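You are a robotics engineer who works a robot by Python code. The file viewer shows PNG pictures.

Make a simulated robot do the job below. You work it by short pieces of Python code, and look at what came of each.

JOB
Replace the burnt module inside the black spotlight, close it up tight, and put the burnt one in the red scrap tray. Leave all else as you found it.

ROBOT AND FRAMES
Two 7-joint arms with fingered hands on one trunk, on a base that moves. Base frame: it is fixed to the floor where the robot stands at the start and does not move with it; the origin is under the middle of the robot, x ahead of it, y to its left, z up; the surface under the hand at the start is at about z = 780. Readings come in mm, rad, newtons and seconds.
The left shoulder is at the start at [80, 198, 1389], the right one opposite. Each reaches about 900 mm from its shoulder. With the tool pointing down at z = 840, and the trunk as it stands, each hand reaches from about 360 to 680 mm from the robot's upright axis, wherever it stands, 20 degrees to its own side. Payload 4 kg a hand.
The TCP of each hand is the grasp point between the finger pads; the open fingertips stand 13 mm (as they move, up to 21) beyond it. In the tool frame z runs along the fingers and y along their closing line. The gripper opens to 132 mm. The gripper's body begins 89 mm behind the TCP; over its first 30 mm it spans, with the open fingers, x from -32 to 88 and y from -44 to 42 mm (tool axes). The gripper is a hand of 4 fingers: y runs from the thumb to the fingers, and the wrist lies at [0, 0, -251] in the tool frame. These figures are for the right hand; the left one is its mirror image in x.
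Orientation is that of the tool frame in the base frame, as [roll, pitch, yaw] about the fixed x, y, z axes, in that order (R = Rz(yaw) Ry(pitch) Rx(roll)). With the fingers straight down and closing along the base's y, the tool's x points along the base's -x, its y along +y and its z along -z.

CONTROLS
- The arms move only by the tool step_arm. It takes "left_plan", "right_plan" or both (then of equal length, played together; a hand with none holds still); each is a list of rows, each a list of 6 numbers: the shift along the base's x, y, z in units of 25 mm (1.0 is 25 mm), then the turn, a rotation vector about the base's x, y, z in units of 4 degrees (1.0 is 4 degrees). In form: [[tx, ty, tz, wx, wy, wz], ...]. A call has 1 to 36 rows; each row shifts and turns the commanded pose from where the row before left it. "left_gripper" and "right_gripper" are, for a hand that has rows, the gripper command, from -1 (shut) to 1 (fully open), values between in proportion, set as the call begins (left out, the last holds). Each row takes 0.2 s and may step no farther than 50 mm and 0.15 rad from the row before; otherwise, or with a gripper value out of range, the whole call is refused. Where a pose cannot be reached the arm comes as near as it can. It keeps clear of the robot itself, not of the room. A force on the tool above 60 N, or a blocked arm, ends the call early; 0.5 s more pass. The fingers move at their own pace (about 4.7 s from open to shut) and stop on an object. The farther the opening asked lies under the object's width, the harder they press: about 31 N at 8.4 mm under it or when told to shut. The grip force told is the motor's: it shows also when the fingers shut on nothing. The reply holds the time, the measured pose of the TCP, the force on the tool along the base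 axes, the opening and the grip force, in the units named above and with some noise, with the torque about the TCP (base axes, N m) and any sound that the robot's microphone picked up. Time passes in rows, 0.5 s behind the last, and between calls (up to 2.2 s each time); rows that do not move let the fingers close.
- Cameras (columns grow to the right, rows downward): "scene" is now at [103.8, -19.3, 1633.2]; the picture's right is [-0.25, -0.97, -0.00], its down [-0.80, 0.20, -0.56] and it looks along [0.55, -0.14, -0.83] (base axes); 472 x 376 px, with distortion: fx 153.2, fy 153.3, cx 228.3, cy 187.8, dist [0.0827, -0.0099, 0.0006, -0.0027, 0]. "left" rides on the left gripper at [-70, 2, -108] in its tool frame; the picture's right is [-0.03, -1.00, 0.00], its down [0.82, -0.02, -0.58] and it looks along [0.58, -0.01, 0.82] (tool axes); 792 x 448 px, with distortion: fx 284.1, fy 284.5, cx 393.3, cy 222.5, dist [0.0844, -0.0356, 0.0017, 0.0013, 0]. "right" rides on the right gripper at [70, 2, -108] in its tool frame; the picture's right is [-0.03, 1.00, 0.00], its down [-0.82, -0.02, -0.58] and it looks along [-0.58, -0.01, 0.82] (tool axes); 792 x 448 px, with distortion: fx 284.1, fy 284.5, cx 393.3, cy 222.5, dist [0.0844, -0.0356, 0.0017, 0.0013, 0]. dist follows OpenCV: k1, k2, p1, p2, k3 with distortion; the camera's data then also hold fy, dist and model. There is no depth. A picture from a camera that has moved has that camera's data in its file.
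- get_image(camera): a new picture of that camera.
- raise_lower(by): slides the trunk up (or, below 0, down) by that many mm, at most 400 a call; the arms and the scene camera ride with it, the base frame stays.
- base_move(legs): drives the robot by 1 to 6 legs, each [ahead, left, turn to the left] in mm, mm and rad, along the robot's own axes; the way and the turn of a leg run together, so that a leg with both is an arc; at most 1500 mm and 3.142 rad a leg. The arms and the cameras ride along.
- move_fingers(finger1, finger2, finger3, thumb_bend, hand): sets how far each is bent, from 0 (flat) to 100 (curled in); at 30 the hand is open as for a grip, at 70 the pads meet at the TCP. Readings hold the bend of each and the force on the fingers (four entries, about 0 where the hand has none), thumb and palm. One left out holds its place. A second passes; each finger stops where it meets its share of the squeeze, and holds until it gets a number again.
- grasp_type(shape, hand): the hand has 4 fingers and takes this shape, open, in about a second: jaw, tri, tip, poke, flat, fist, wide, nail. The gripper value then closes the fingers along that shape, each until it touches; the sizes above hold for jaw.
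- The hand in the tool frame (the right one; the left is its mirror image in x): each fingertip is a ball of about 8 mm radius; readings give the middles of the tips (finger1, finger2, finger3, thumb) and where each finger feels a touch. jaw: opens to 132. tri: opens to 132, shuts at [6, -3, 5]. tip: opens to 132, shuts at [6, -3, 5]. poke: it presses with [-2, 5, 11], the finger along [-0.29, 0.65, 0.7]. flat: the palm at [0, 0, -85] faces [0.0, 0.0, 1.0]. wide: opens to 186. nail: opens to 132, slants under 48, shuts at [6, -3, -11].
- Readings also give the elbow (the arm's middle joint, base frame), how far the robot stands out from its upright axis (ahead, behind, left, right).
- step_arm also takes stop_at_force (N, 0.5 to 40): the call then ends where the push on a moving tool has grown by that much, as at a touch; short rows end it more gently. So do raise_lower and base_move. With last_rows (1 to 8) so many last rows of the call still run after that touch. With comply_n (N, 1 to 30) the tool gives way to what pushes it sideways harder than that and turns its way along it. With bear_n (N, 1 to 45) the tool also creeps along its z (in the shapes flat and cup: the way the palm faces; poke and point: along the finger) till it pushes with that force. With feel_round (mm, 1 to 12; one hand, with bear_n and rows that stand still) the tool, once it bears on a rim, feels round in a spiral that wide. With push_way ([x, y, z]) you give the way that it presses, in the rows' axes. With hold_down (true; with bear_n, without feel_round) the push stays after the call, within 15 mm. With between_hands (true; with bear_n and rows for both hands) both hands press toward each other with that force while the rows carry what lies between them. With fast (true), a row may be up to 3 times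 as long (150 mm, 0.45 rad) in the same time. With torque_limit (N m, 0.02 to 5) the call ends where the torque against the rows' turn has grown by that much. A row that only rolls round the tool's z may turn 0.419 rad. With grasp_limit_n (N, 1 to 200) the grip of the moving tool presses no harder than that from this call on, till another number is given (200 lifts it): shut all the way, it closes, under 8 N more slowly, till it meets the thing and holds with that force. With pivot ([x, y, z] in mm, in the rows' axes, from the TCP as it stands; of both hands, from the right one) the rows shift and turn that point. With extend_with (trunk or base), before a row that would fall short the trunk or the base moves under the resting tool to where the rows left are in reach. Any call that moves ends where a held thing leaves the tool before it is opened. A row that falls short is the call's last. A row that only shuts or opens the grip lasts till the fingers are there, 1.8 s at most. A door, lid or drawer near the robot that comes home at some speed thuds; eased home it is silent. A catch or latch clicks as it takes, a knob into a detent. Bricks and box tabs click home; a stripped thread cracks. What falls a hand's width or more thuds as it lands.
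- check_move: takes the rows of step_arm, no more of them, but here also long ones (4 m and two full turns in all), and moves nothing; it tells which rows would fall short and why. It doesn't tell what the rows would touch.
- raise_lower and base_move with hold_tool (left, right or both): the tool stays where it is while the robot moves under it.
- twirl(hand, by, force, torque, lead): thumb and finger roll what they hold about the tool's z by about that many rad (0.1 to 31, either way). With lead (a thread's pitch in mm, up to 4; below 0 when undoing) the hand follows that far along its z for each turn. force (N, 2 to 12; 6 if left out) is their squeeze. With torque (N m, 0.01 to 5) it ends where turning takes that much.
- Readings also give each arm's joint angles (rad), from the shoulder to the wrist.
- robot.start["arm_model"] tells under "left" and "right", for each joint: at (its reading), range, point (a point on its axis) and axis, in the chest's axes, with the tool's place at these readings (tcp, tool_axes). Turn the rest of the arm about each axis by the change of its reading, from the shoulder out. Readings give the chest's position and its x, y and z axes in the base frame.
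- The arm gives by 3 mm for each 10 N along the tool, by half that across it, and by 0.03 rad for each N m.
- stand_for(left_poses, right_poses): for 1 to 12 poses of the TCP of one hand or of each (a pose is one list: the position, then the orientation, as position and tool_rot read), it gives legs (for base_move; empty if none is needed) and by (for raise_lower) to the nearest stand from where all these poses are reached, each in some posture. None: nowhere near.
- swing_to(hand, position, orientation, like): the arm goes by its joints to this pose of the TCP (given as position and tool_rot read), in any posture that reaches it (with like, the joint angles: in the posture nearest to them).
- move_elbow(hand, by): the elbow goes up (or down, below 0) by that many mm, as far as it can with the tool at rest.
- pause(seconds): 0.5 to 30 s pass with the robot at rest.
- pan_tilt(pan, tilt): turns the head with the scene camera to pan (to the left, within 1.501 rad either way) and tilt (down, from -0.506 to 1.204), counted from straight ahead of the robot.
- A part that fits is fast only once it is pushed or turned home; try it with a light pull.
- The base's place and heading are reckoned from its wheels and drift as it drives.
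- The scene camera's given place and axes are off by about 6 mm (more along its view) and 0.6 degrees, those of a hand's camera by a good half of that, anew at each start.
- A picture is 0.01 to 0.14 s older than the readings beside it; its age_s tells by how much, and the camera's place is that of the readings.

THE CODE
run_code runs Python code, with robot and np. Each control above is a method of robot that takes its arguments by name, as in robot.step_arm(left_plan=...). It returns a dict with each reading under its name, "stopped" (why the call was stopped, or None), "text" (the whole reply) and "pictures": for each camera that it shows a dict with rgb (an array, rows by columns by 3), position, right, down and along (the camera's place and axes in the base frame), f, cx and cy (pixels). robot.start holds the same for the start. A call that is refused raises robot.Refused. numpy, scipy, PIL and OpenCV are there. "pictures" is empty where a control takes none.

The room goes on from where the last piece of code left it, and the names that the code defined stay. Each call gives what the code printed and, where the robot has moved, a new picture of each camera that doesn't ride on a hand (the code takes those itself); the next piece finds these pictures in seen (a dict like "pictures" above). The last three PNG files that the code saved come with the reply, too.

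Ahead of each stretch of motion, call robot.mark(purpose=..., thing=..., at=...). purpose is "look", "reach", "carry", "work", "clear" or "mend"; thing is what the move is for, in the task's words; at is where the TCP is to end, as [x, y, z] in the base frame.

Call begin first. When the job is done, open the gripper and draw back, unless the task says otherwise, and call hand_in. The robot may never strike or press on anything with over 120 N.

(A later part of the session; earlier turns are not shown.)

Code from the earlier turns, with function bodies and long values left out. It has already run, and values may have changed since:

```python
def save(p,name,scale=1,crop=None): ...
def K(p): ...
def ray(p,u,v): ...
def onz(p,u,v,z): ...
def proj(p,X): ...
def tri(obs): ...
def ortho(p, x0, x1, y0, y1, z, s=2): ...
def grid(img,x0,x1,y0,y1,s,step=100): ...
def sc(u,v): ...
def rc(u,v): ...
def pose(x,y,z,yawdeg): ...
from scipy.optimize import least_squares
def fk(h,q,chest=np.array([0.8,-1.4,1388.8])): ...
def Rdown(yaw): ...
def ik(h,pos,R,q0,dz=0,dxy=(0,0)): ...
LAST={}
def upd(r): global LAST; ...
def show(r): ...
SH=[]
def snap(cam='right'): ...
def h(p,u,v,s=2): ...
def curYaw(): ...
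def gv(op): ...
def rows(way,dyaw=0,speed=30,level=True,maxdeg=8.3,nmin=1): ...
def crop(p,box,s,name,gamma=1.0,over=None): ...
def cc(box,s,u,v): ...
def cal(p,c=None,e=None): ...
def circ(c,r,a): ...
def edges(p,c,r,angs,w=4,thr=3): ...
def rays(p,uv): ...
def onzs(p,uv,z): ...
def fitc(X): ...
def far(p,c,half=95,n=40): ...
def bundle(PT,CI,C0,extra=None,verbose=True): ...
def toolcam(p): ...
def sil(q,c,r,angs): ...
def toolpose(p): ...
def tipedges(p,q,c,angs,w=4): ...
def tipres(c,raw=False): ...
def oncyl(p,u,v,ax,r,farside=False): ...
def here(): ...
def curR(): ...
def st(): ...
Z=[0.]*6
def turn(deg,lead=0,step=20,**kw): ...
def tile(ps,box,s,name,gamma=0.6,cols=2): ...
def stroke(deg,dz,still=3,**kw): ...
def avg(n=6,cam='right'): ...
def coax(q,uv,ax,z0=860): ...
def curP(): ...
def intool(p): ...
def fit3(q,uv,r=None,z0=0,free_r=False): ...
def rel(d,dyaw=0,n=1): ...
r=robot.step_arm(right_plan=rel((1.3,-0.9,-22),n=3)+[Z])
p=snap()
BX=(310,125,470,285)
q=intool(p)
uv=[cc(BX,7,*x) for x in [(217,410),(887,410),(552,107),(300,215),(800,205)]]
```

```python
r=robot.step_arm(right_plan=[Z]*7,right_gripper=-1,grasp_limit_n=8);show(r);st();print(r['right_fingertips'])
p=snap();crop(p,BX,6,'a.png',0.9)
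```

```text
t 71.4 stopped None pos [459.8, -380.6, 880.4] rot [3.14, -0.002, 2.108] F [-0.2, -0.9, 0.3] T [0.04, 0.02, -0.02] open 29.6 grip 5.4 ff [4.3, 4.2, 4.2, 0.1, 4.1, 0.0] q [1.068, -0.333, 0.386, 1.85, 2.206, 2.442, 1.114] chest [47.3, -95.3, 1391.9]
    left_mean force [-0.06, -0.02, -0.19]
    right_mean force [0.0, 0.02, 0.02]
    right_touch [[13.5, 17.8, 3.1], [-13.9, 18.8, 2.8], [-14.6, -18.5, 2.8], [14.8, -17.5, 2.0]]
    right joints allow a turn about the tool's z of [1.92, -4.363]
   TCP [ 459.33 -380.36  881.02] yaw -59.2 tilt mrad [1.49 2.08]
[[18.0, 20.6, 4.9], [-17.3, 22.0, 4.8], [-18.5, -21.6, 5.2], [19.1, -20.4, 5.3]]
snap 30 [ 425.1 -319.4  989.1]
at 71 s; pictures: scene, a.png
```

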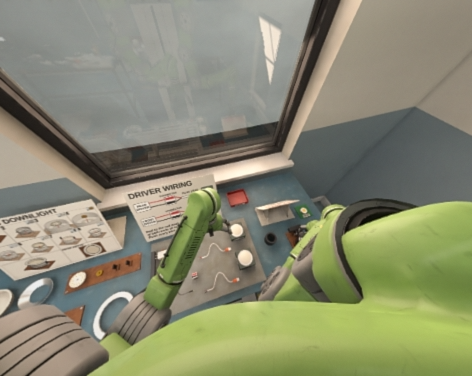

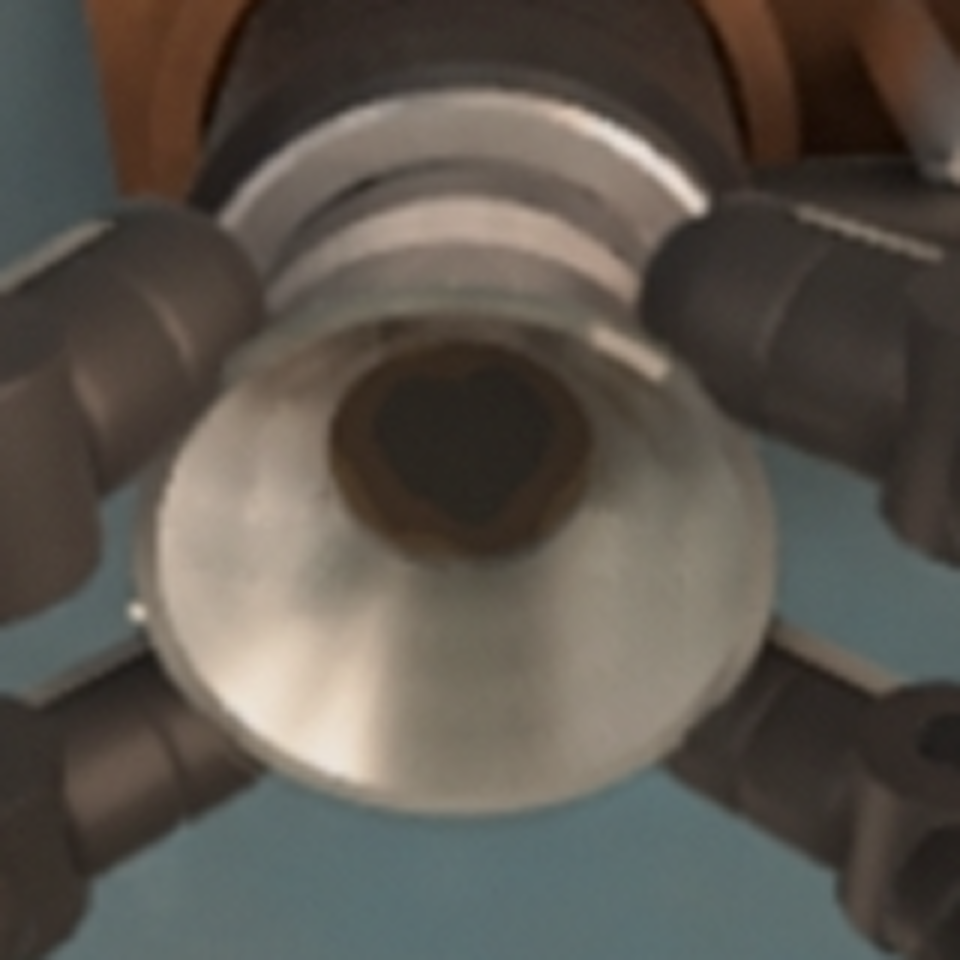

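```python
REFL_ON=np.array([459.75,-380.6,880.2])
robot.mark(purpose='carry',thing='reflector, to the bench',at=[545,-490,796])
r=robot.step_arm(right_plan=[[0,0,d/25,0,0,0] for d in (2,3,4,5,5,5)]+[Z,Z],stop_at_force=2.5);show(r);st()
p=snap();save(p,'a.png',2);crop(p,(310,95,470,275),6,'b.png',0.9)
```

```text
t 73.3 stopped None pos [460.7, -380.1, 904.4] rot [3.14, -0.002, 2.108] F [1.0, 0.1, -0.4] T [-0.01, 0.0, 0.02] open 29.6 grip 6.1 ff [3.7, 4.5, 3.7, 0.0, 4.2, 0.0] q [1.066, -0.367, 0.476, 1.852, 2.105, 2.573, 1.012] chest [47.3, -95.4, 1391.9]
    left_mean force [0.24, -0.11, 0.01]
    right_mean force [0.04, -0.17, -0.12]
    right_touch [[14.8, 17.0, 2.8], [-14.0, 17.9, 3.4], [-14.6, -17.6, 2.8], [14.6, -18.1, 1.8]]
    right joints allow a turn about the tool's z of [2.094, -4.363]
   TCP [ 460.15 -378.82  904.91] yaw -59.3 tilt mrad [1.73 2.43]
snap 31 [ 425.9 -317.9 1013. ]
at 73 s; pictures: scene, a.png, b.png
```

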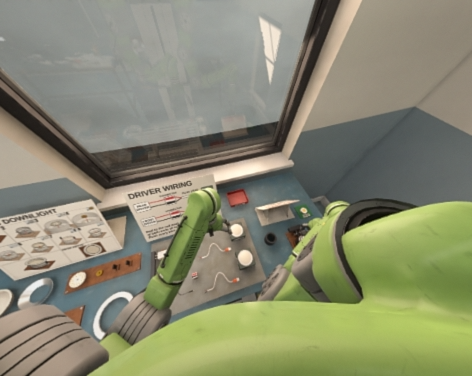

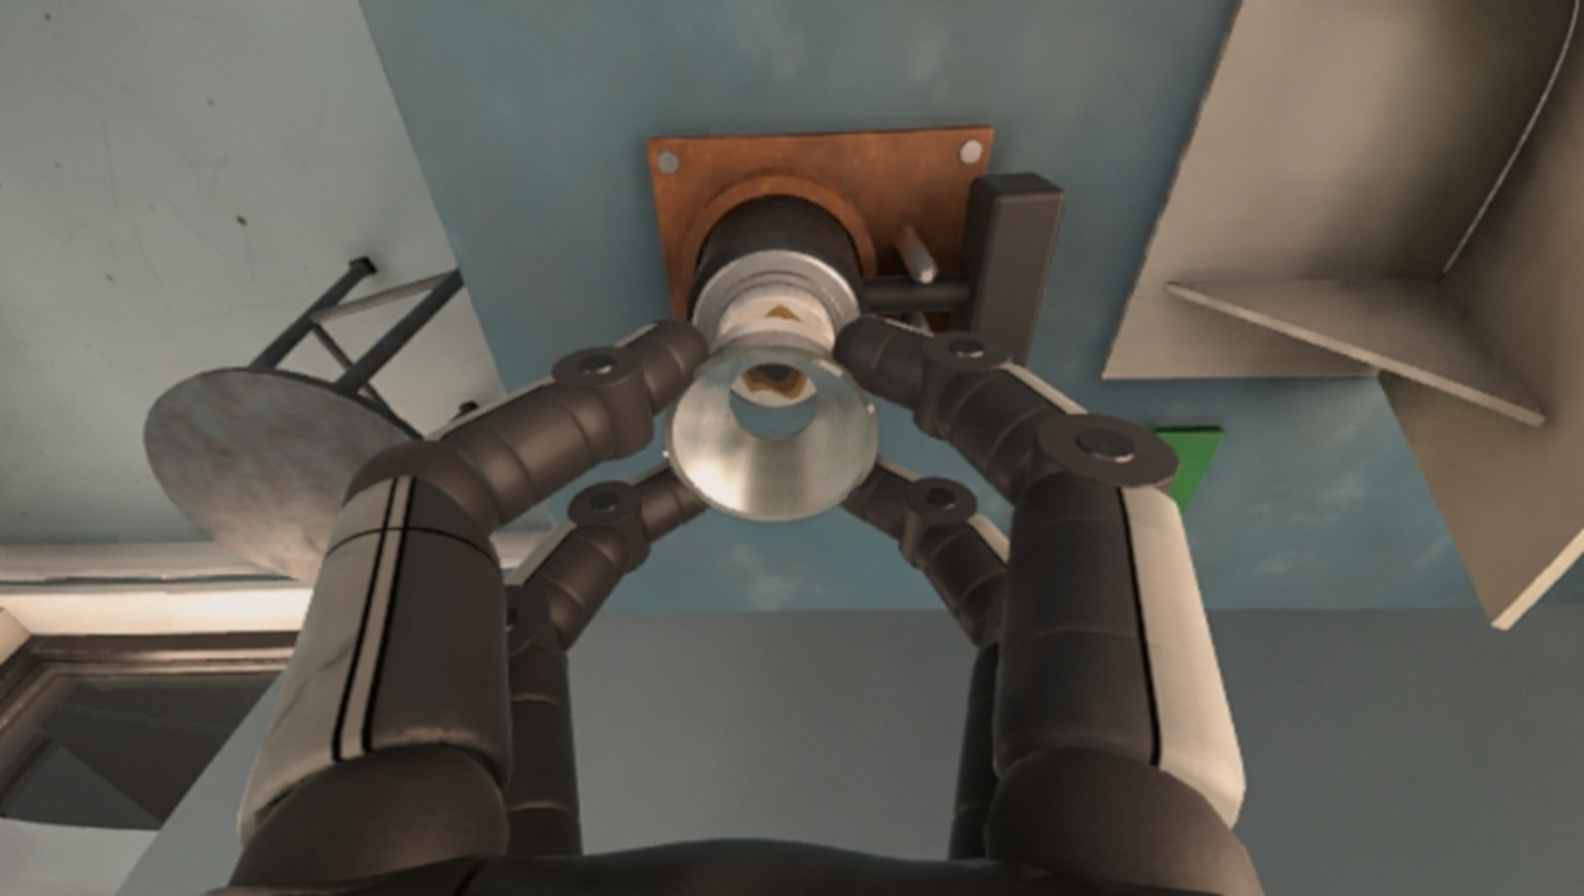

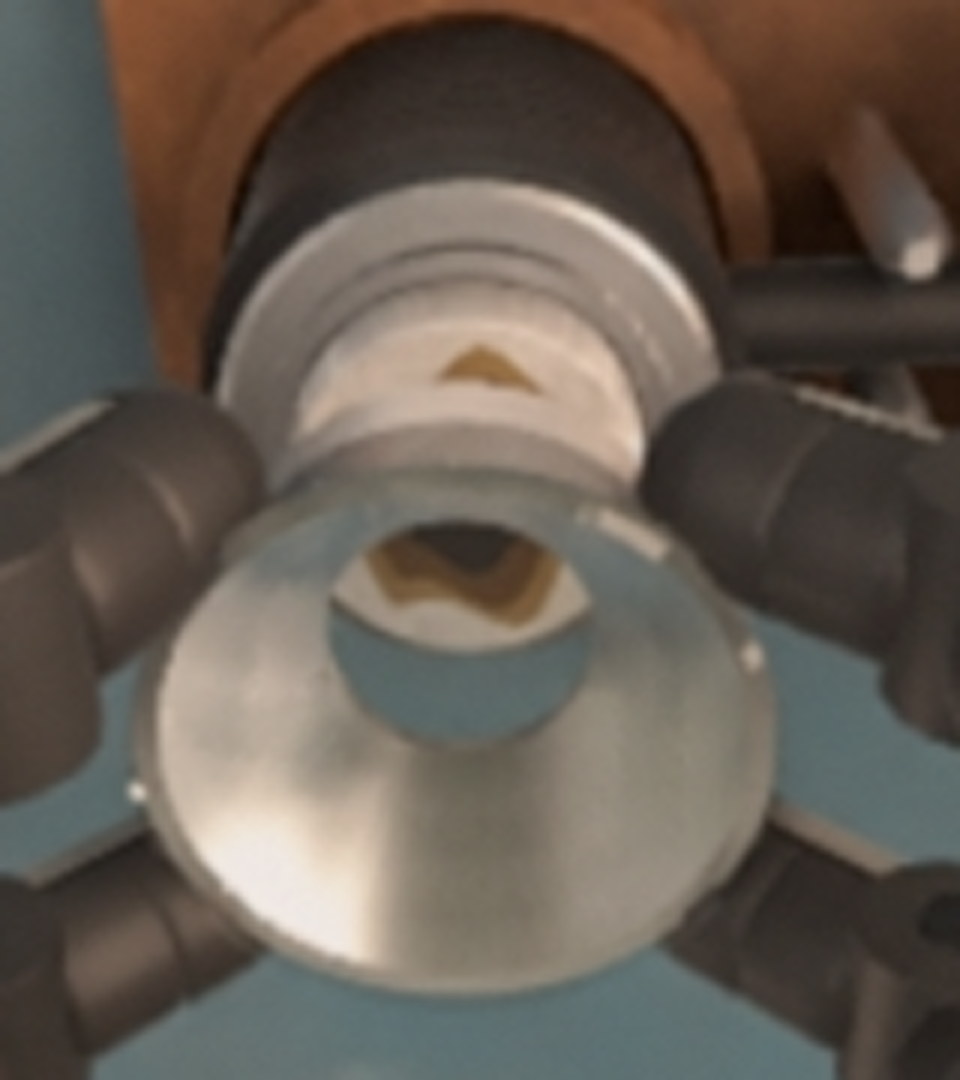

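```python
r=robot.step_arm(right_plan=rows([(515,-452,900),(540,-484,870),(545,-490,840),(545,-490,814)],0,speed=22)+[Z]);show(r);st()
p=snap();save(p,'a.png',2)
r=robot.step_arm(right_plan=[[0,0,-1.2/25,0,0,0]]*14,stop_at_force=1.2);show(r);st()
p=snap();save(p,'b.png',2)
```

```text
t 75.9 stopped None pos [545.5, -490.6, 814.4] rot [3.14, -0.004, 2.108] F [-0.4, 0.2, -0.2] T [-0.01, 0.01, 0.0] open 29.6 grip 7.6 ff [5.6, 6.3, 5.1, 0.0, 6.3, 0.0] q [1.183, 0.168, 0.155, 1.325, 2.471, 2.023, 1.262] chest [48.1, -96.2, 1391.9]
    right_touch [[14.1, 17.1, 2.3], [-14.6, 17.3, 3.4], [-14.0, -18.3, 3.0], [14.9, -17.1, 2.7]]
    right joints allow a turn about the tool's z of [1.745, -4.363]
   TCP [ 543.05 -489.15  814.28] yaw -59.3 tilt mrad [1.   4.17]
snap 32 [ 508.9 -428.4  922.5]
t 78.8 stopped stopped in row 12 (right hand): the force on the tool changed by as much as was asked; the commanded pose now lies on the row's line, as far along as the tool got pos [544.4, -490.3, 801.3] rot [3.14, -0.002, 2.108] F [-1.5, 0.2, 0.3] T [0.02, 0.01, 0.01] open 29.3 grip 8.7 ff [5.7, 6.1, 6.2, 0.0, 6.7, 0.0] q [1.183, 0.182, 0.131, 1.297, 2.503, 1.963, 1.293] chest [48.0, -96.1, 1391.9]
    right_touch [[13.3, 17.0, 3.0], [-15.0, 16.6, 3.3], [-15.4, -18.3, 3.3], [14.8, -17.4, 1.7]]
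    right joints allow a turn about the tool's z of [1.571, -4.363]
    stopped in row 12 (right hand) the force on the tool changed by as much as was asked; the commanded pose now lies on the row's line, as far along as the tool got
   TCP [ 543.62 -490.32  802.31] yaw -59.2 tilt mrad [3.19 3.27]
snap 33 [ 509.2 -429.5  910.4]
at 79 s; pictures: scene, a.png, b.png
```

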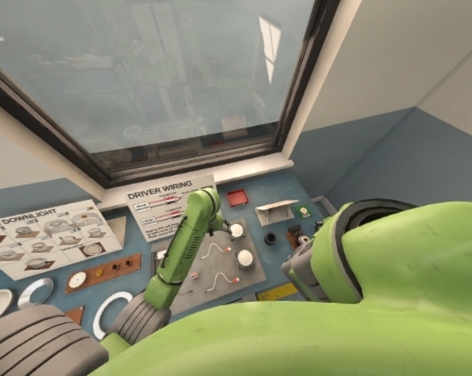

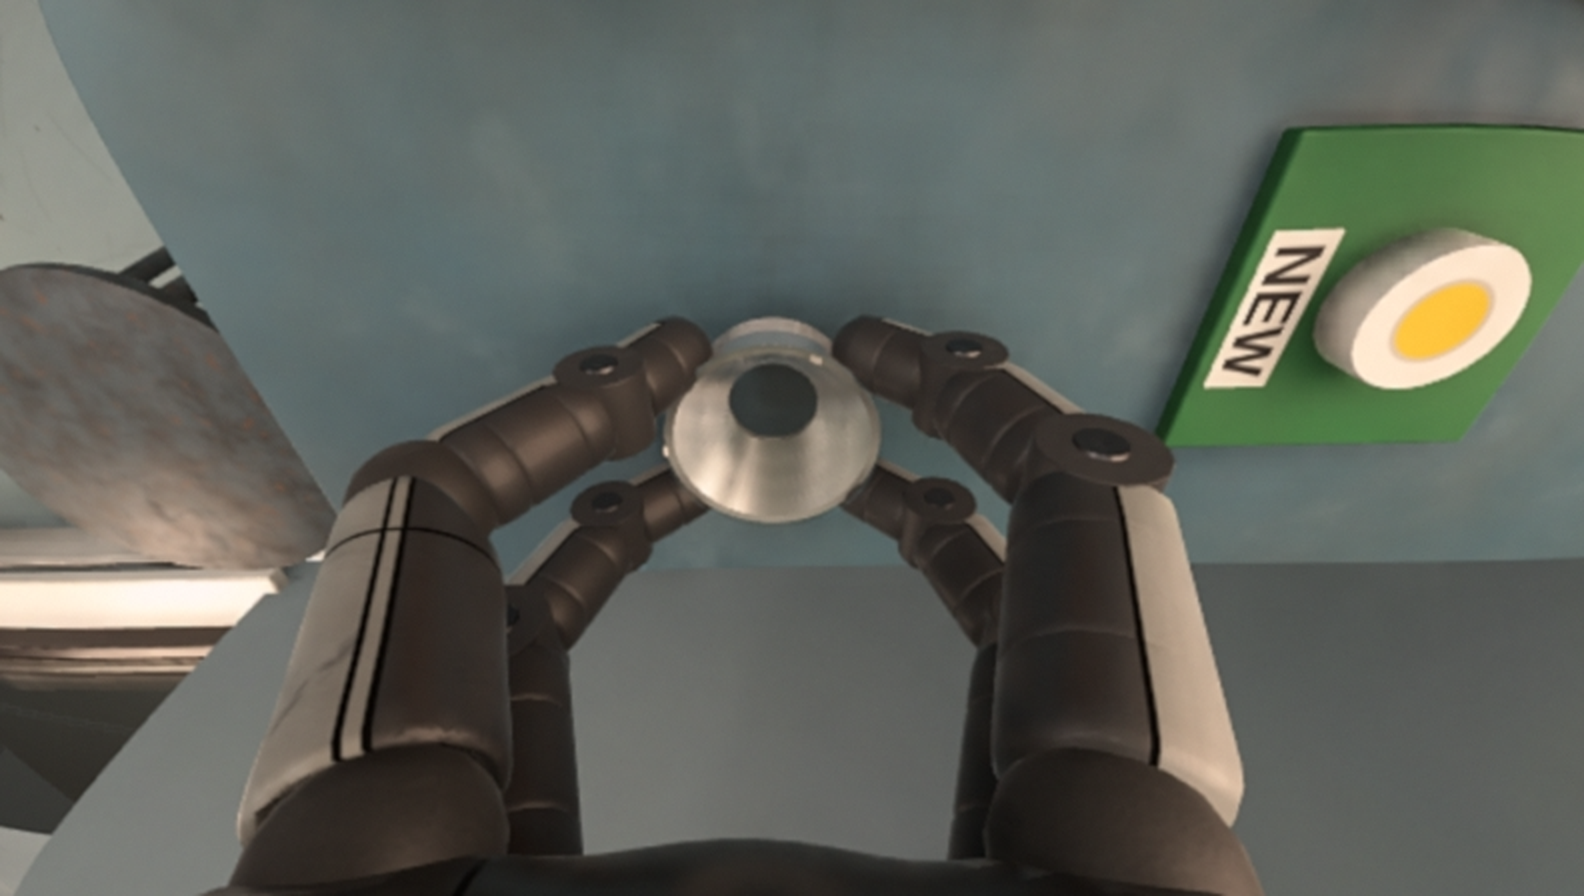

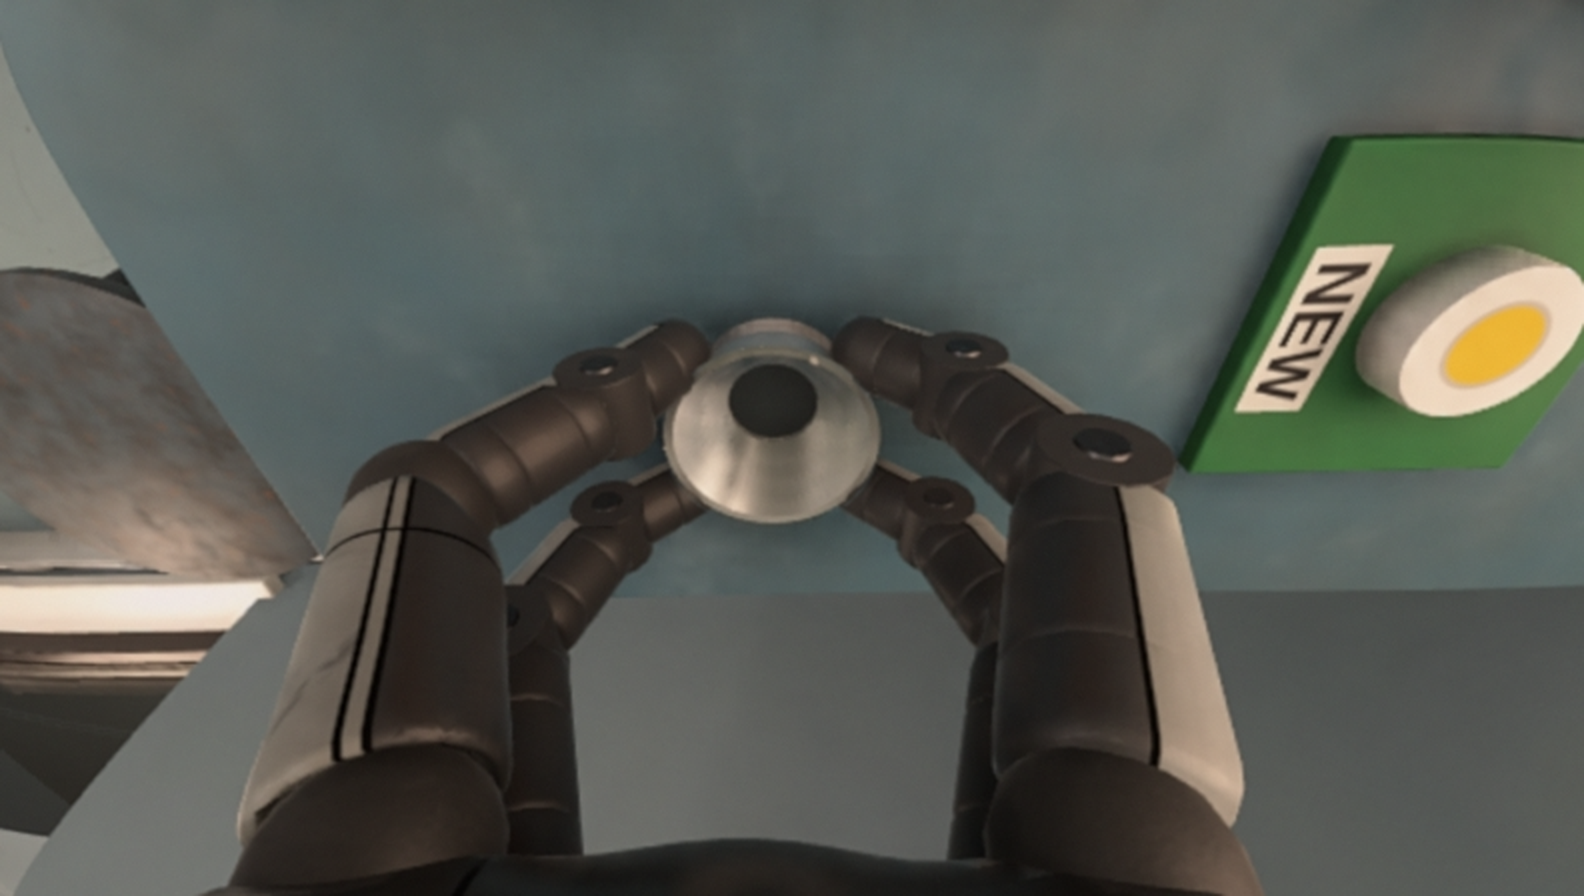

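```python
REFL=np.array([544.5,-490.4,801.4])
robot.mark(purpose='clear',thing='reflector',at=[544.5,-490.4,835])
r=robot.step_arm(right_plan=[Z,Z,Z,[0,0,.2,0,0,0],[0,0,.5,0,0,0],[0,0,.6,0,0,0]],right_gripper=gv(54));show(r);st()
p=snap();save(p,'a.png',1.5)
robot.mark(purpose='reach',thing='burnt module',at=[459.8,-380.4,865])
r=robot.step_arm(right_plan=rows([(535,-478,870),(505,-440,890),(459.8,-380.4,888)],0,speed=22)+[Z],right_gripper=gv(44));show(r);st()
p=snap();p['rgb']=avg(6);save(p,'b.png',2);BX=(325,115,455,245);crop(p,BX,9,'c.png',1.0)
```

```text
t 81.4 stopped None pos [544.8, -491.5, 834.1] rot [3.139, -0.001, 2.106] F [-0.4, 0.4, 0.2] T [0.02, 0.0, 0.0] open 54.4 grip 0.0 ff [0.1, 0.1, 0.1, 0.0, 0.0, 0.0] q [1.183, 0.143, 0.199, 1.367, 2.423, 2.112, 1.211] chest [47.9, -96.0, 1391.9]
    right joints allow a turn about the tool's z of [1.745, -4.189]
   TCP [ 544.58 -489.92  835.94] yaw -59.2 tilt mrad [3.54 1.36]
snap 34 [ 510.1 -428.9  943.9]
t 83.7 stopped None pos [459.4, -380.6, 887.7] rot [3.139, -0.003, 2.106] F [-0.3, -0.4, 0.2] T [-0.01, -0.03, 0.03] open 44.7 grip 0.1 ff [0.0, 0.0, 0.0, 0.0, 0.0, 0.1] q [1.068, -0.346, 0.412, 1.854, 2.18, 2.477, 1.086] chest [47.7, -95.8, 1391.9]
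    right joints allow a turn about the tool's z of [1.92, -4.363]
   TCP [ 459.51 -380.51  887.3 ] yaw -59.2 tilt mrad [2.45 3.01]
snap 35 [ 425.1 -319.7  995.4]
at 84 s; pictures: scene, a.png, b.png, c.png
```

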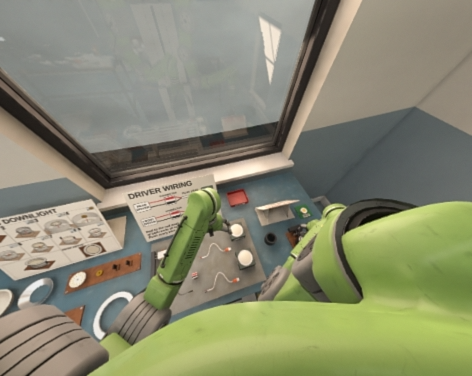

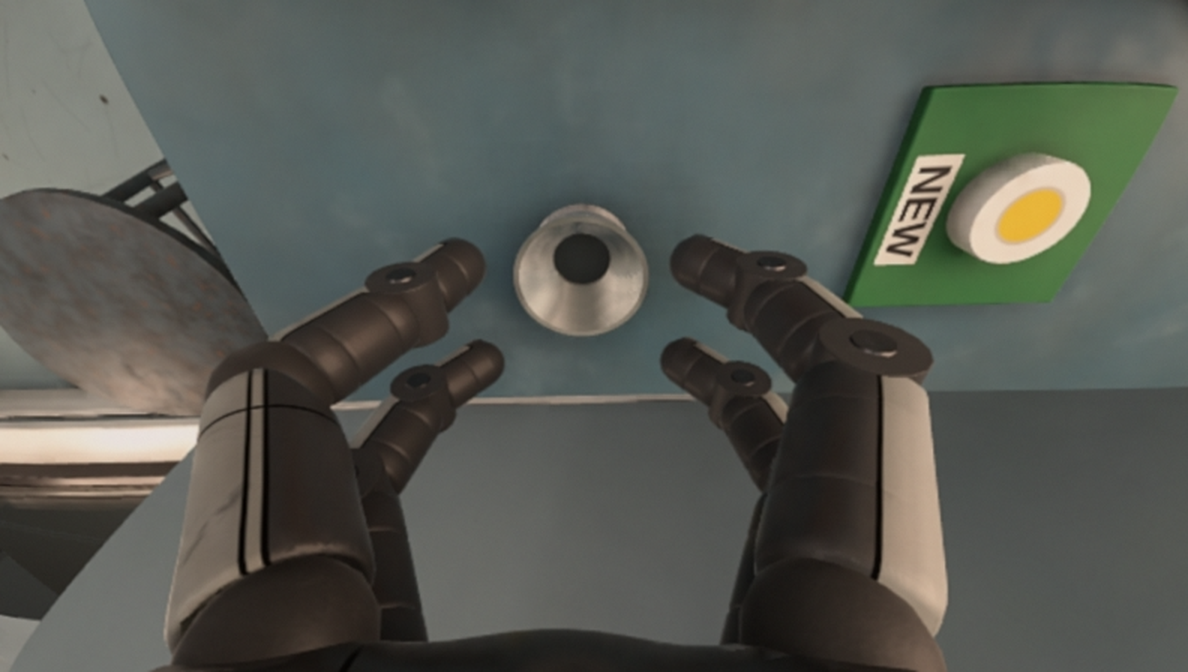

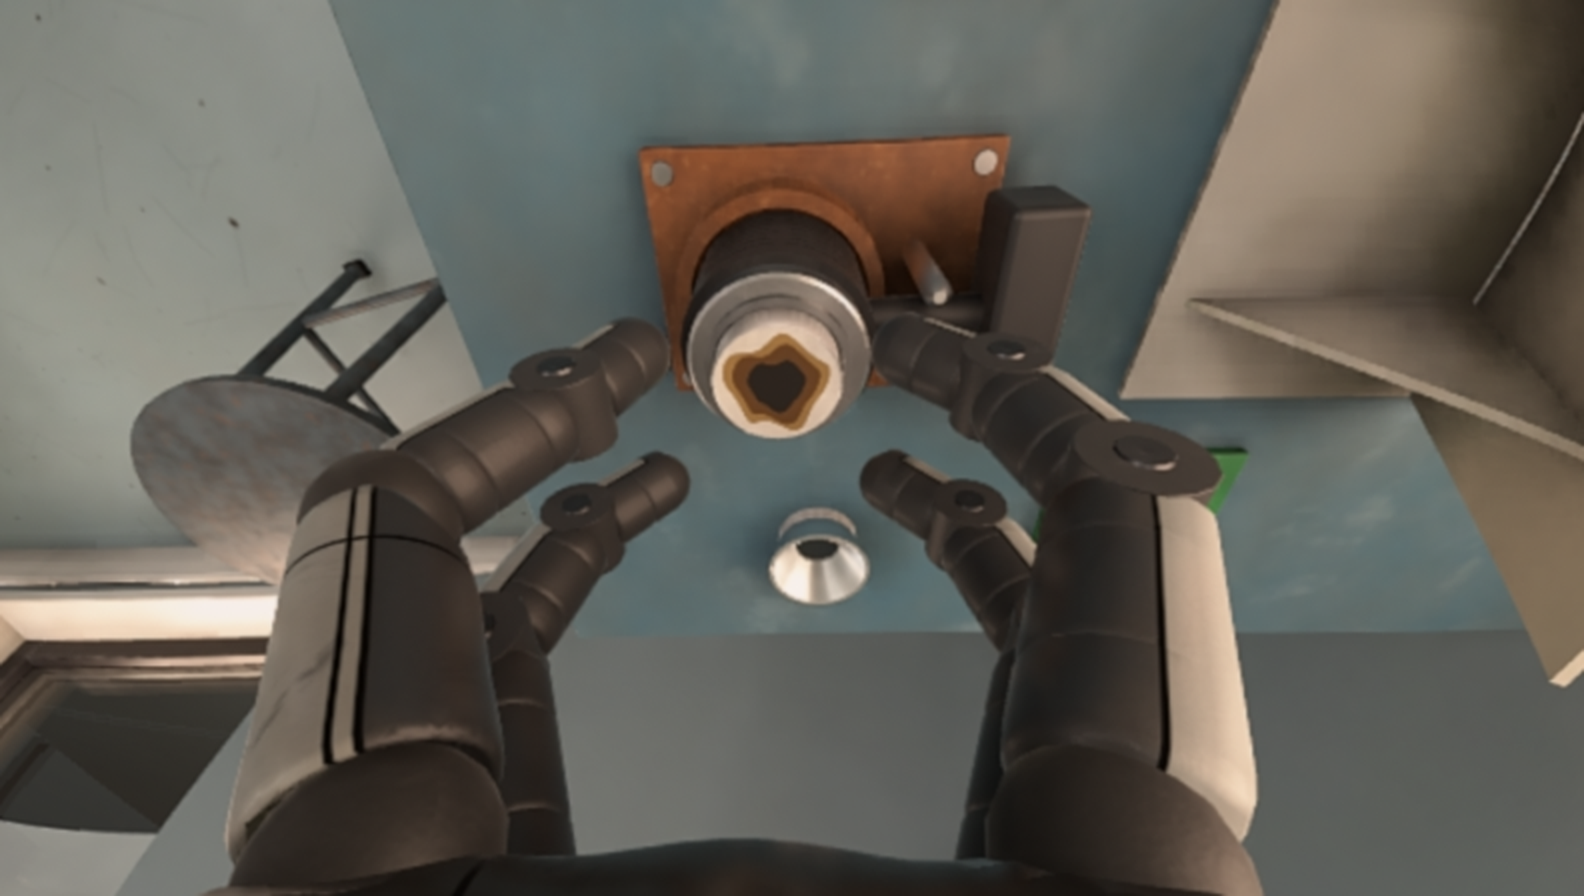

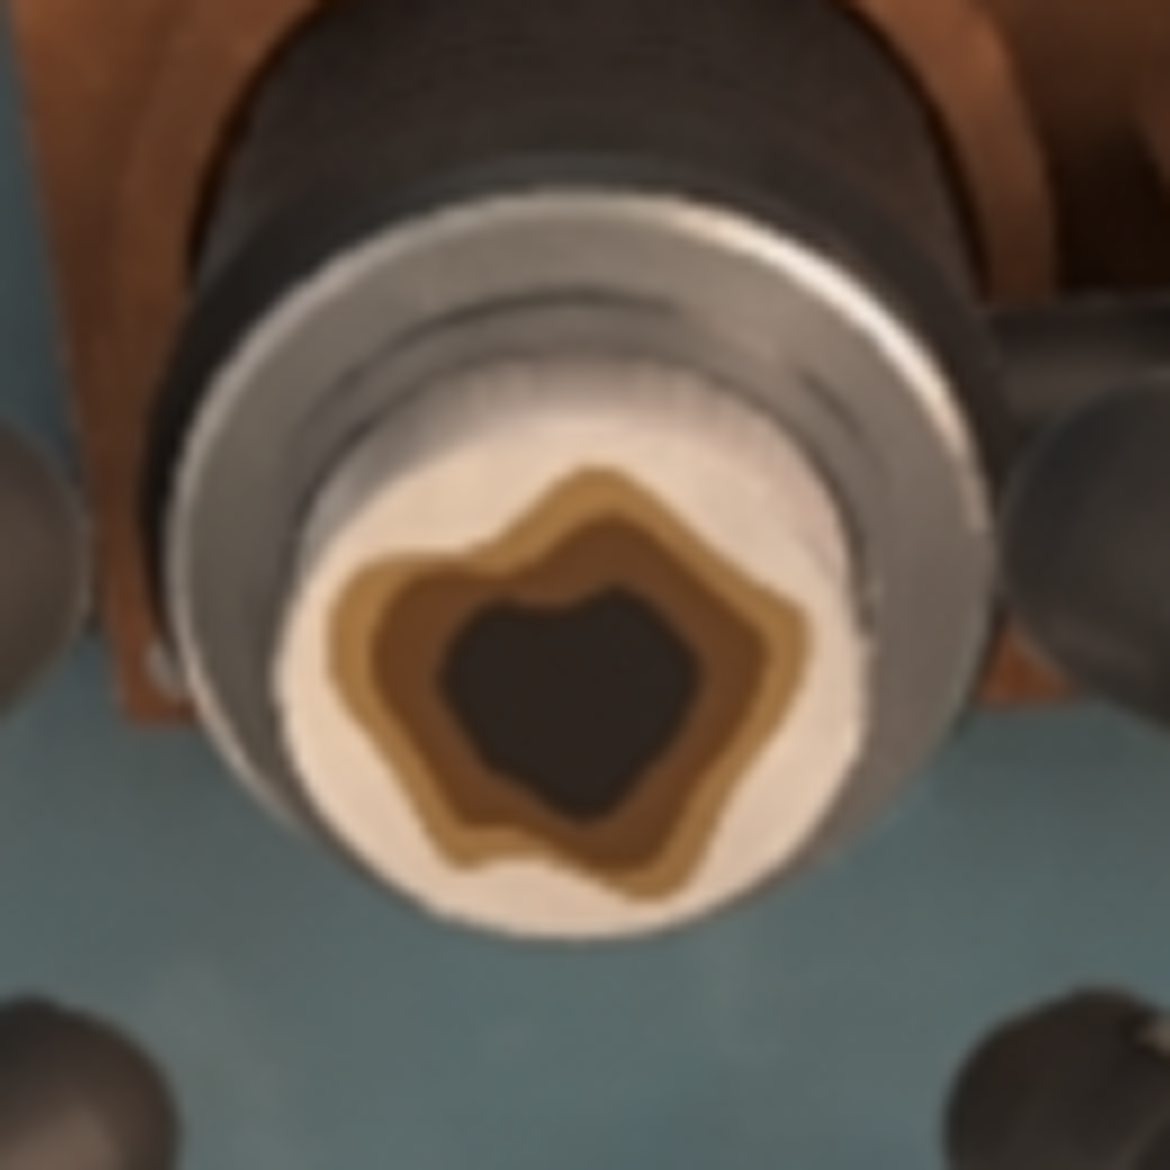

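```python
q=intool(p)
uv=[cc(BX,9,*x) for x in [(275,680),(868,680),(572,941),(572,412),(360,862),(790,858)]]
for z in (21,22,23,24,25): print('mod top',z,fitc(onzs(q,uv,z)))
uv=[cc(BX,9,*x) for x in [(163,550),(1000,560),(580,188),(270,320),(890,305),(260,800),(900,800)]]
for z in (35,36,37,38): print('thread',z,fitc(onzs(q,uv,z)))
ax=np.array([-0.3,0.6])
uv=[cc(BX,9,*x) for x in [(580,292),(420,330),(310,430),(820,385),(855,435)]];print('ring base',coax(q,uv,ax,36))
uv=[cc(BX,9,*x) for x in [(580,352),(440,380),(340,455),(760,395),(835,490)]];print('ring top inner',coax(q,uv,ax,33))
print(oncyl(q,*cc(BX,9,580,352),ax,17.5))
# new module
obs=[(32,1443,321),(33,1495,347),(7,1291,436),(8,262,418),(20,616,623),(23,178,701),(24,155,724)]
O=[(cal(SH[i]),(u+.5)/2-.5,(v+.5)/2-.5) for i,u,v in obs]+[(cal(SH[34]),1029.5/1.5-.5,215.5/1.5-.5)]
print('new top',tri(O))
q=cal(SH[32]);print(fitc(onzs(q,[h(q,*x)[1:] for x in [(1352,350),(1531,285),(1400,388),(1485,240),(1400,275),(1490,350)]],797)))
```

```text
mod top 21 [ 1.33  0.59 17.19]
mod top 22 [ 0.77  0.55 17.32]
mod top 23 [ 0.2   0.52 17.45]
mod top 24 [-0.36  0.49 17.59]
mod top 25 [-0.93  0.46 17.72]
thread 35 [ 0.2   1.04 25.79]
thread 36 [-0.32  1.01 25.97]
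thread 37 [-0.84  0.99 26.15]
thread 38 [-1.36  0.96 26.33]
ring base (array([35.7 , 19.98]), np.float64(0.45523985479697515))
ring top inner (array([31.73, 18.15]), np.float64(0.6397153552694554))
[17.18  1.38 32.83]
new top (array([ 663.48, -399.01,  799.02]), [1.0, 0.6, 0.7, 0.7, 1.1, 0.3, 1.3, 1.7])
[ 664.19 -397.93   17.83]
at 84 s; pictures: none, as the robot has not moved
```

```python
r=robot.step_arm(right_plan=rel((0,0,-21.3),n=3)+[Z],right_gripper=gv(36));show(r);st()
p=snap();BX=(315,130,465,270);crop(p,BX,6,'a.png',1.0)
r=robot.step_arm(right_plan=[Z]*6,right_gripper=-1,grasp_limit_n=10);show(r);st();print(r['right_fingertips'])
p=snap();crop(p,BX,6,'b.png',1.0)
```

```text
t 84.7 stopped None pos [459.9, -381.4, 866.7] rot [3.139, -0.003, 2.106] F [0.8, -0.8, -0.6] T [0.03, 0.03, 0.01] open 37.4 grip 0.1 ff [0.0, 0.1, 0.0, 0.1, 0.0, 0.0] q [1.07, -0.319, 0.342, 1.838, 2.262, 2.365, 1.166] chest [46.9, -96.5, 1392.1]
    right joints allow a turn about the tool's z of [1.745, -4.363]
   TCP [ 458.55 -379.59  867.4 ] yaw -59.2 tilt mrad [3.26 3.5 ]
snap 36 [ 424.1 -318.8  975.5]
t 87.3 stopped None pos [459.9, -381.0, 866.7] rot [-3.139, -0.001, 2.105] F [-0.9, -1.0, 0.6] T [-0.07, 0.09, 0.0] open 13.9 grip 7.3 ff [6.8, 7.0, 9.9, 0.0, 6.2, 0.0] q [1.066, -0.321, 0.342, 1.84, 2.258, 2.365, 1.169] chest [46.8, -96.6, 1392.1]
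    left_mean force [0.09, 0.07, 0.0]
    right_mean force [-0.04, -0.44, 0.83]
    right_touch [[14.2, 15.2, 13.3], [-13.6, 16.1, 13.2], [-14.1, -14.7, 13.6], [14.4, -11.9, 10.9]]
    right joints allow a turn about the tool's z of [1.745, -4.363]
   TCP [ 458.55 -379.98  867.98] yaw -59.3 tilt mrad [ 1.38 -0.52]
[[18.2, 17.5, 5.0], [-17.9, 18.0, 5.1], [-18.1, -16.3, 6.8], [18.4, -12.5, 4.3]]
snap 37 [ 424.4 -318.7  975.9]
at 87 s; pictures: scene, a.png, b.png
```

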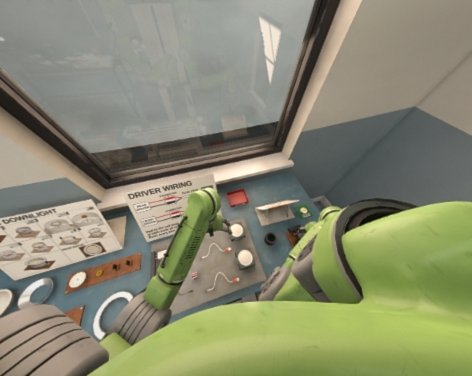

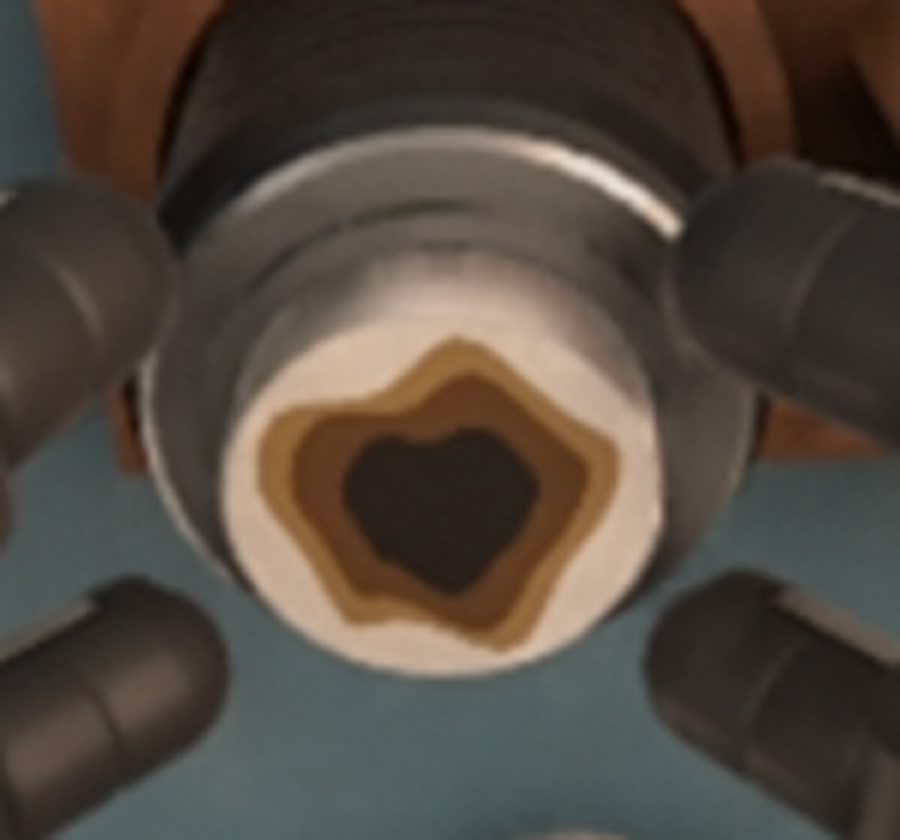

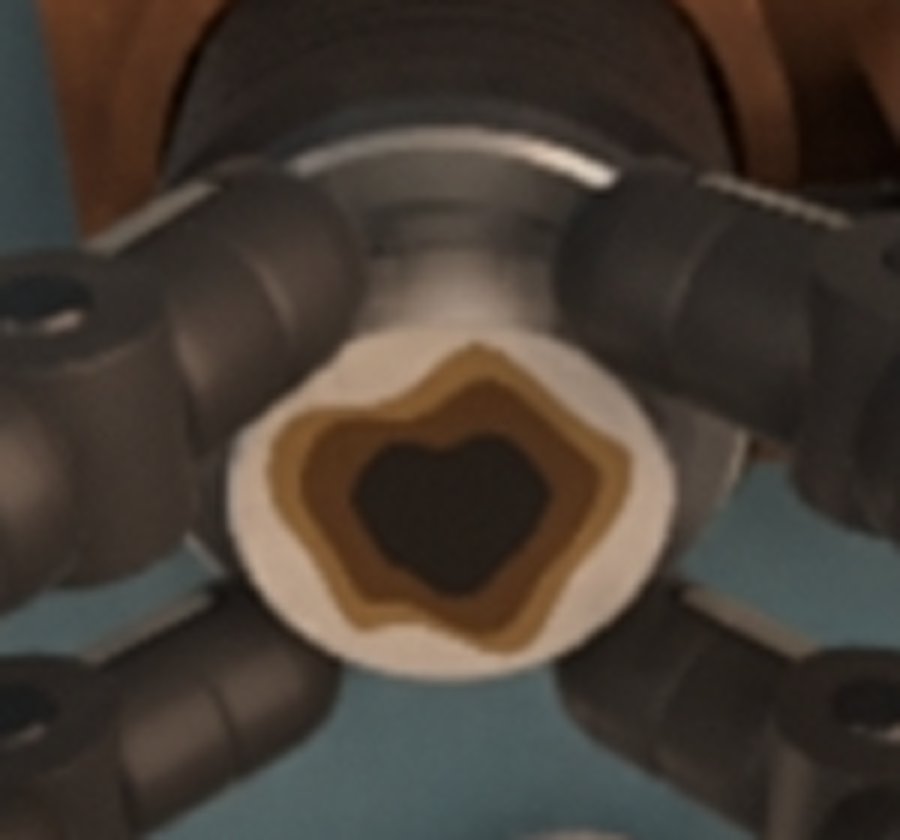

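```python
robot.mark(purpose='mend',thing='burnt module: grip above the seat ring',at=[459.8,-380.6,869.7])
r=robot.step_arm(right_plan=[Z,Z,Z,[0,0,3/25,0,0,0]],right_gripper=gv(28));show(r);st();print(r['right_fingertips'])
p=snap();crop(p,BX,6,'a.png',1.0)
r=robot.step_arm(right_plan=[Z]*6,right_gripper=-1,grasp_limit_n=10);show(r);st();print(r['right_fingertips'])
p=snap();crop(p,BX,6,'b.png',1.0)
```

```text
t 89.1 stopped None pos [458.9, -380.5, 869.0] rot [3.137, -0.003, 2.106] F [0.4, 0.4, -0.2] T [0.02, -0.01, -0.01] open 28.7 grip 0.1 ff [0.1, 0.1, 0.1, 0.0, 0.0, 0.0] q [1.068, -0.326, 0.349, 1.843, 2.251, 2.377, 1.157] chest [46.9, -96.5, 1392.1]
    right joints allow a turn about the tool's z of [1.92, -4.363]
   TCP [ 457.55 -378.5   870.01] yaw -59.2 tilt mrad [2.22 4.32]
[[17.0, 22.2, 4.3], [-17.2, 21.5, 5.6], [-18.1, -22.0, 4.8], [17.9, -22.2, 5.1]]
snap 38 [ 423.2 -317.8  978.2]
t 91.3 stopped None pos [459.1, -380.7, 869.5] rot [3.137, -0.003, 2.106] F [0.8, -1.2, 1.5] T [0.0, 0.0, 0.01] open 11.3 grip 10.1 ff [7.7, 8.5, 7.6, 0.0, 8.2, 0.0] q [1.068, -0.325, 0.351, 1.843, 2.25, 2.381, 1.155] chest [46.9, -96.5, 1392.1]
    left_mean force [-0.1, -0.06, 0.07]
    right_mean force [0.16, -0.39, 0.71]
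    right_touch [[14.3, 9.5, 9.4], [-13.9, 9.8, 9.2], [-14.4, -9.8, 8.5], [15.1, -6.5, 6.6]]
    right joints allow a turn about the tool's z of [1.92, -4.363]
   TCP [ 459.28 -380.59  871.01] yaw -59.2 tilt mrad [3.19 3.27]
[[18.2, 11.8, 3.7], [-17.7, 12.9, 3.3], [-17.9, -12.3, 4.7], [19.5, -8.4, 4.3]]
snap 39 [ 424.8 -319.8  979.1]
at 91 s; pictures: scene, a.png, b.png
```

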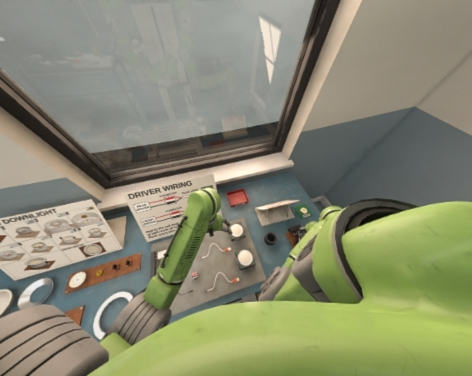

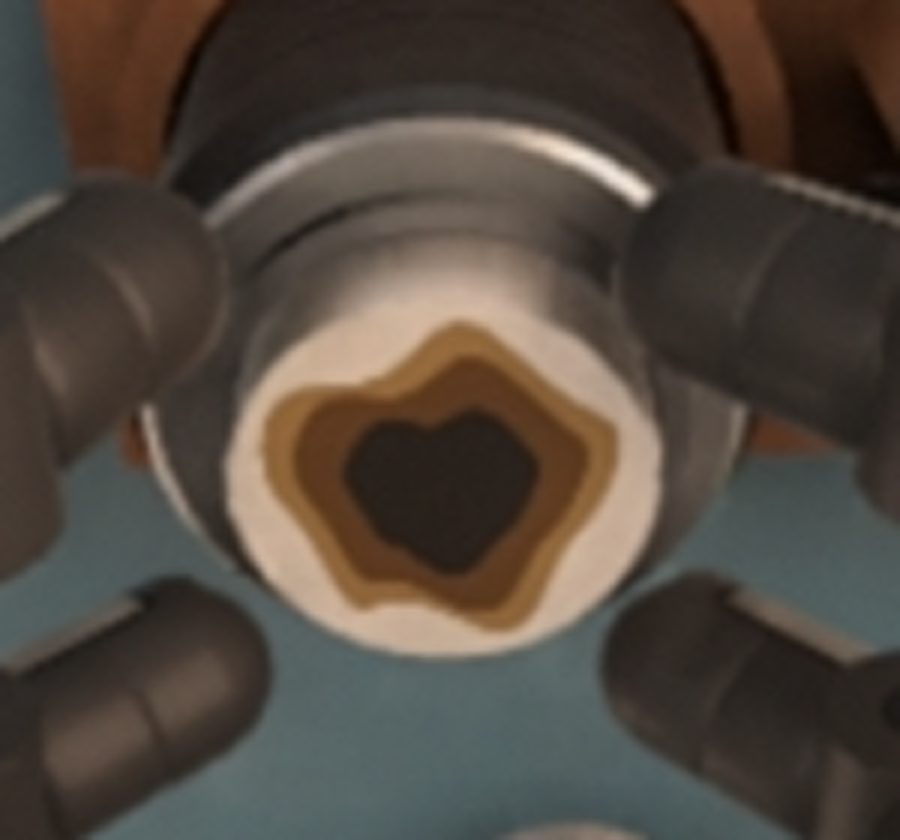

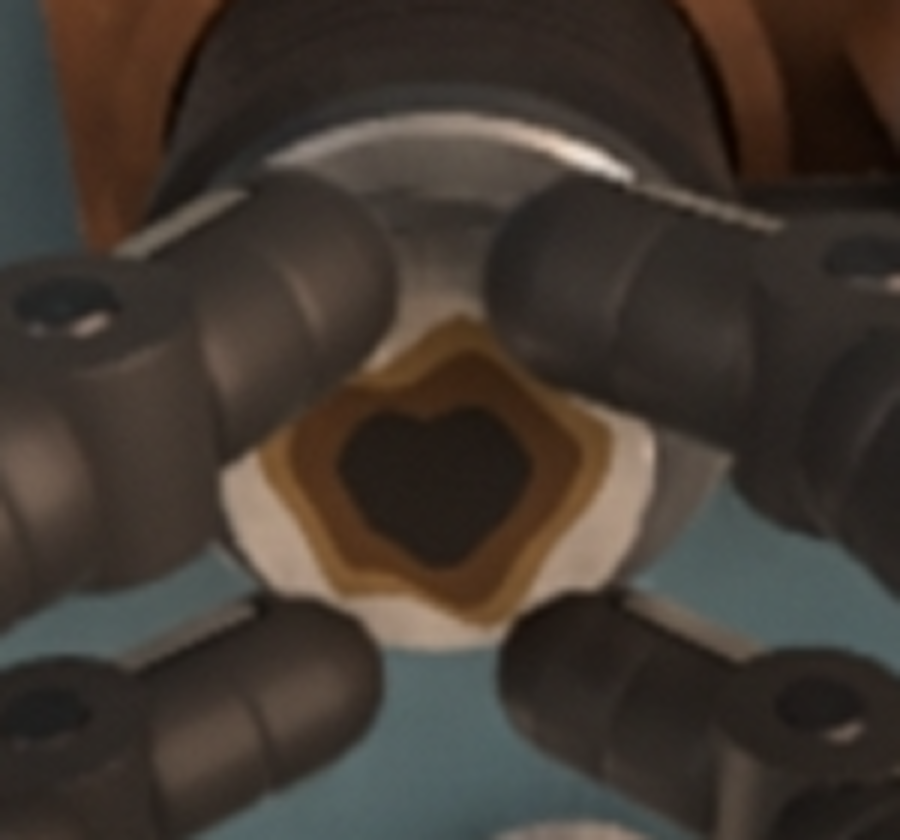

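```python
robot.mark(purpose='carry',thing='burnt module, to the red scrap tray',at=[640,15,800])
r=robot.step_arm(right_plan=[[0,0,d/25,0,0,0] for d in (1.5,2,2.5)]+[Z,Z,Z],stop_at_force=2.5);show(r);st();print(r['right_fingertips'])
p=snap();crop(p,BX,6,'a.png',1.0)
pl=snap('left');pl['rgb']=avg(4,'left');crop(pl,(730,165,792,255),10,'c.png',1.0)
```

```text
t 92.7 stopped None pos [459.9, -380.5, 874.7] rot [3.137, -0.003, 2.106] F [-0.3, 0.5, 0.0] T [-0.01, 0.02, -0.01] open 10.6 grip 10.2 ff [9.9, 9.9, 8.7, 0.0, 8.2, 0.0] q [1.068, -0.33, 0.37, 1.847, 2.227, 2.414, 1.133] chest [47.1, -96.6, 1392.1]
    left_mean force [0.05, -0.31, -0.13]
    right_mean force [-0.24, -0.21, 0.07]
    right_touch [[14.6, 10.3, 10.8], [-14.0, 10.0, 10.2], [-14.0, -10.2, 10.8], [14.8, -8.2, 9.9]]
    right joints allow a turn about the tool's z of [1.92, -4.363]
   TCP [ 459.85 -380.3   876.45] yaw -59.3 tilt mrad [2.25 2.06]
[[18.2, 11.8, 3.7], [-17.5, 12.6, 4.0], [-17.9, -12.3, 4.7], [18.6, -7.9, 4.3]]
snap 40 [ 425.6 -319.3  984.5]
snap 41 [ 388.1   86.1 1122.5]
at 93 s; pictures: scene, a.png, c.png
```

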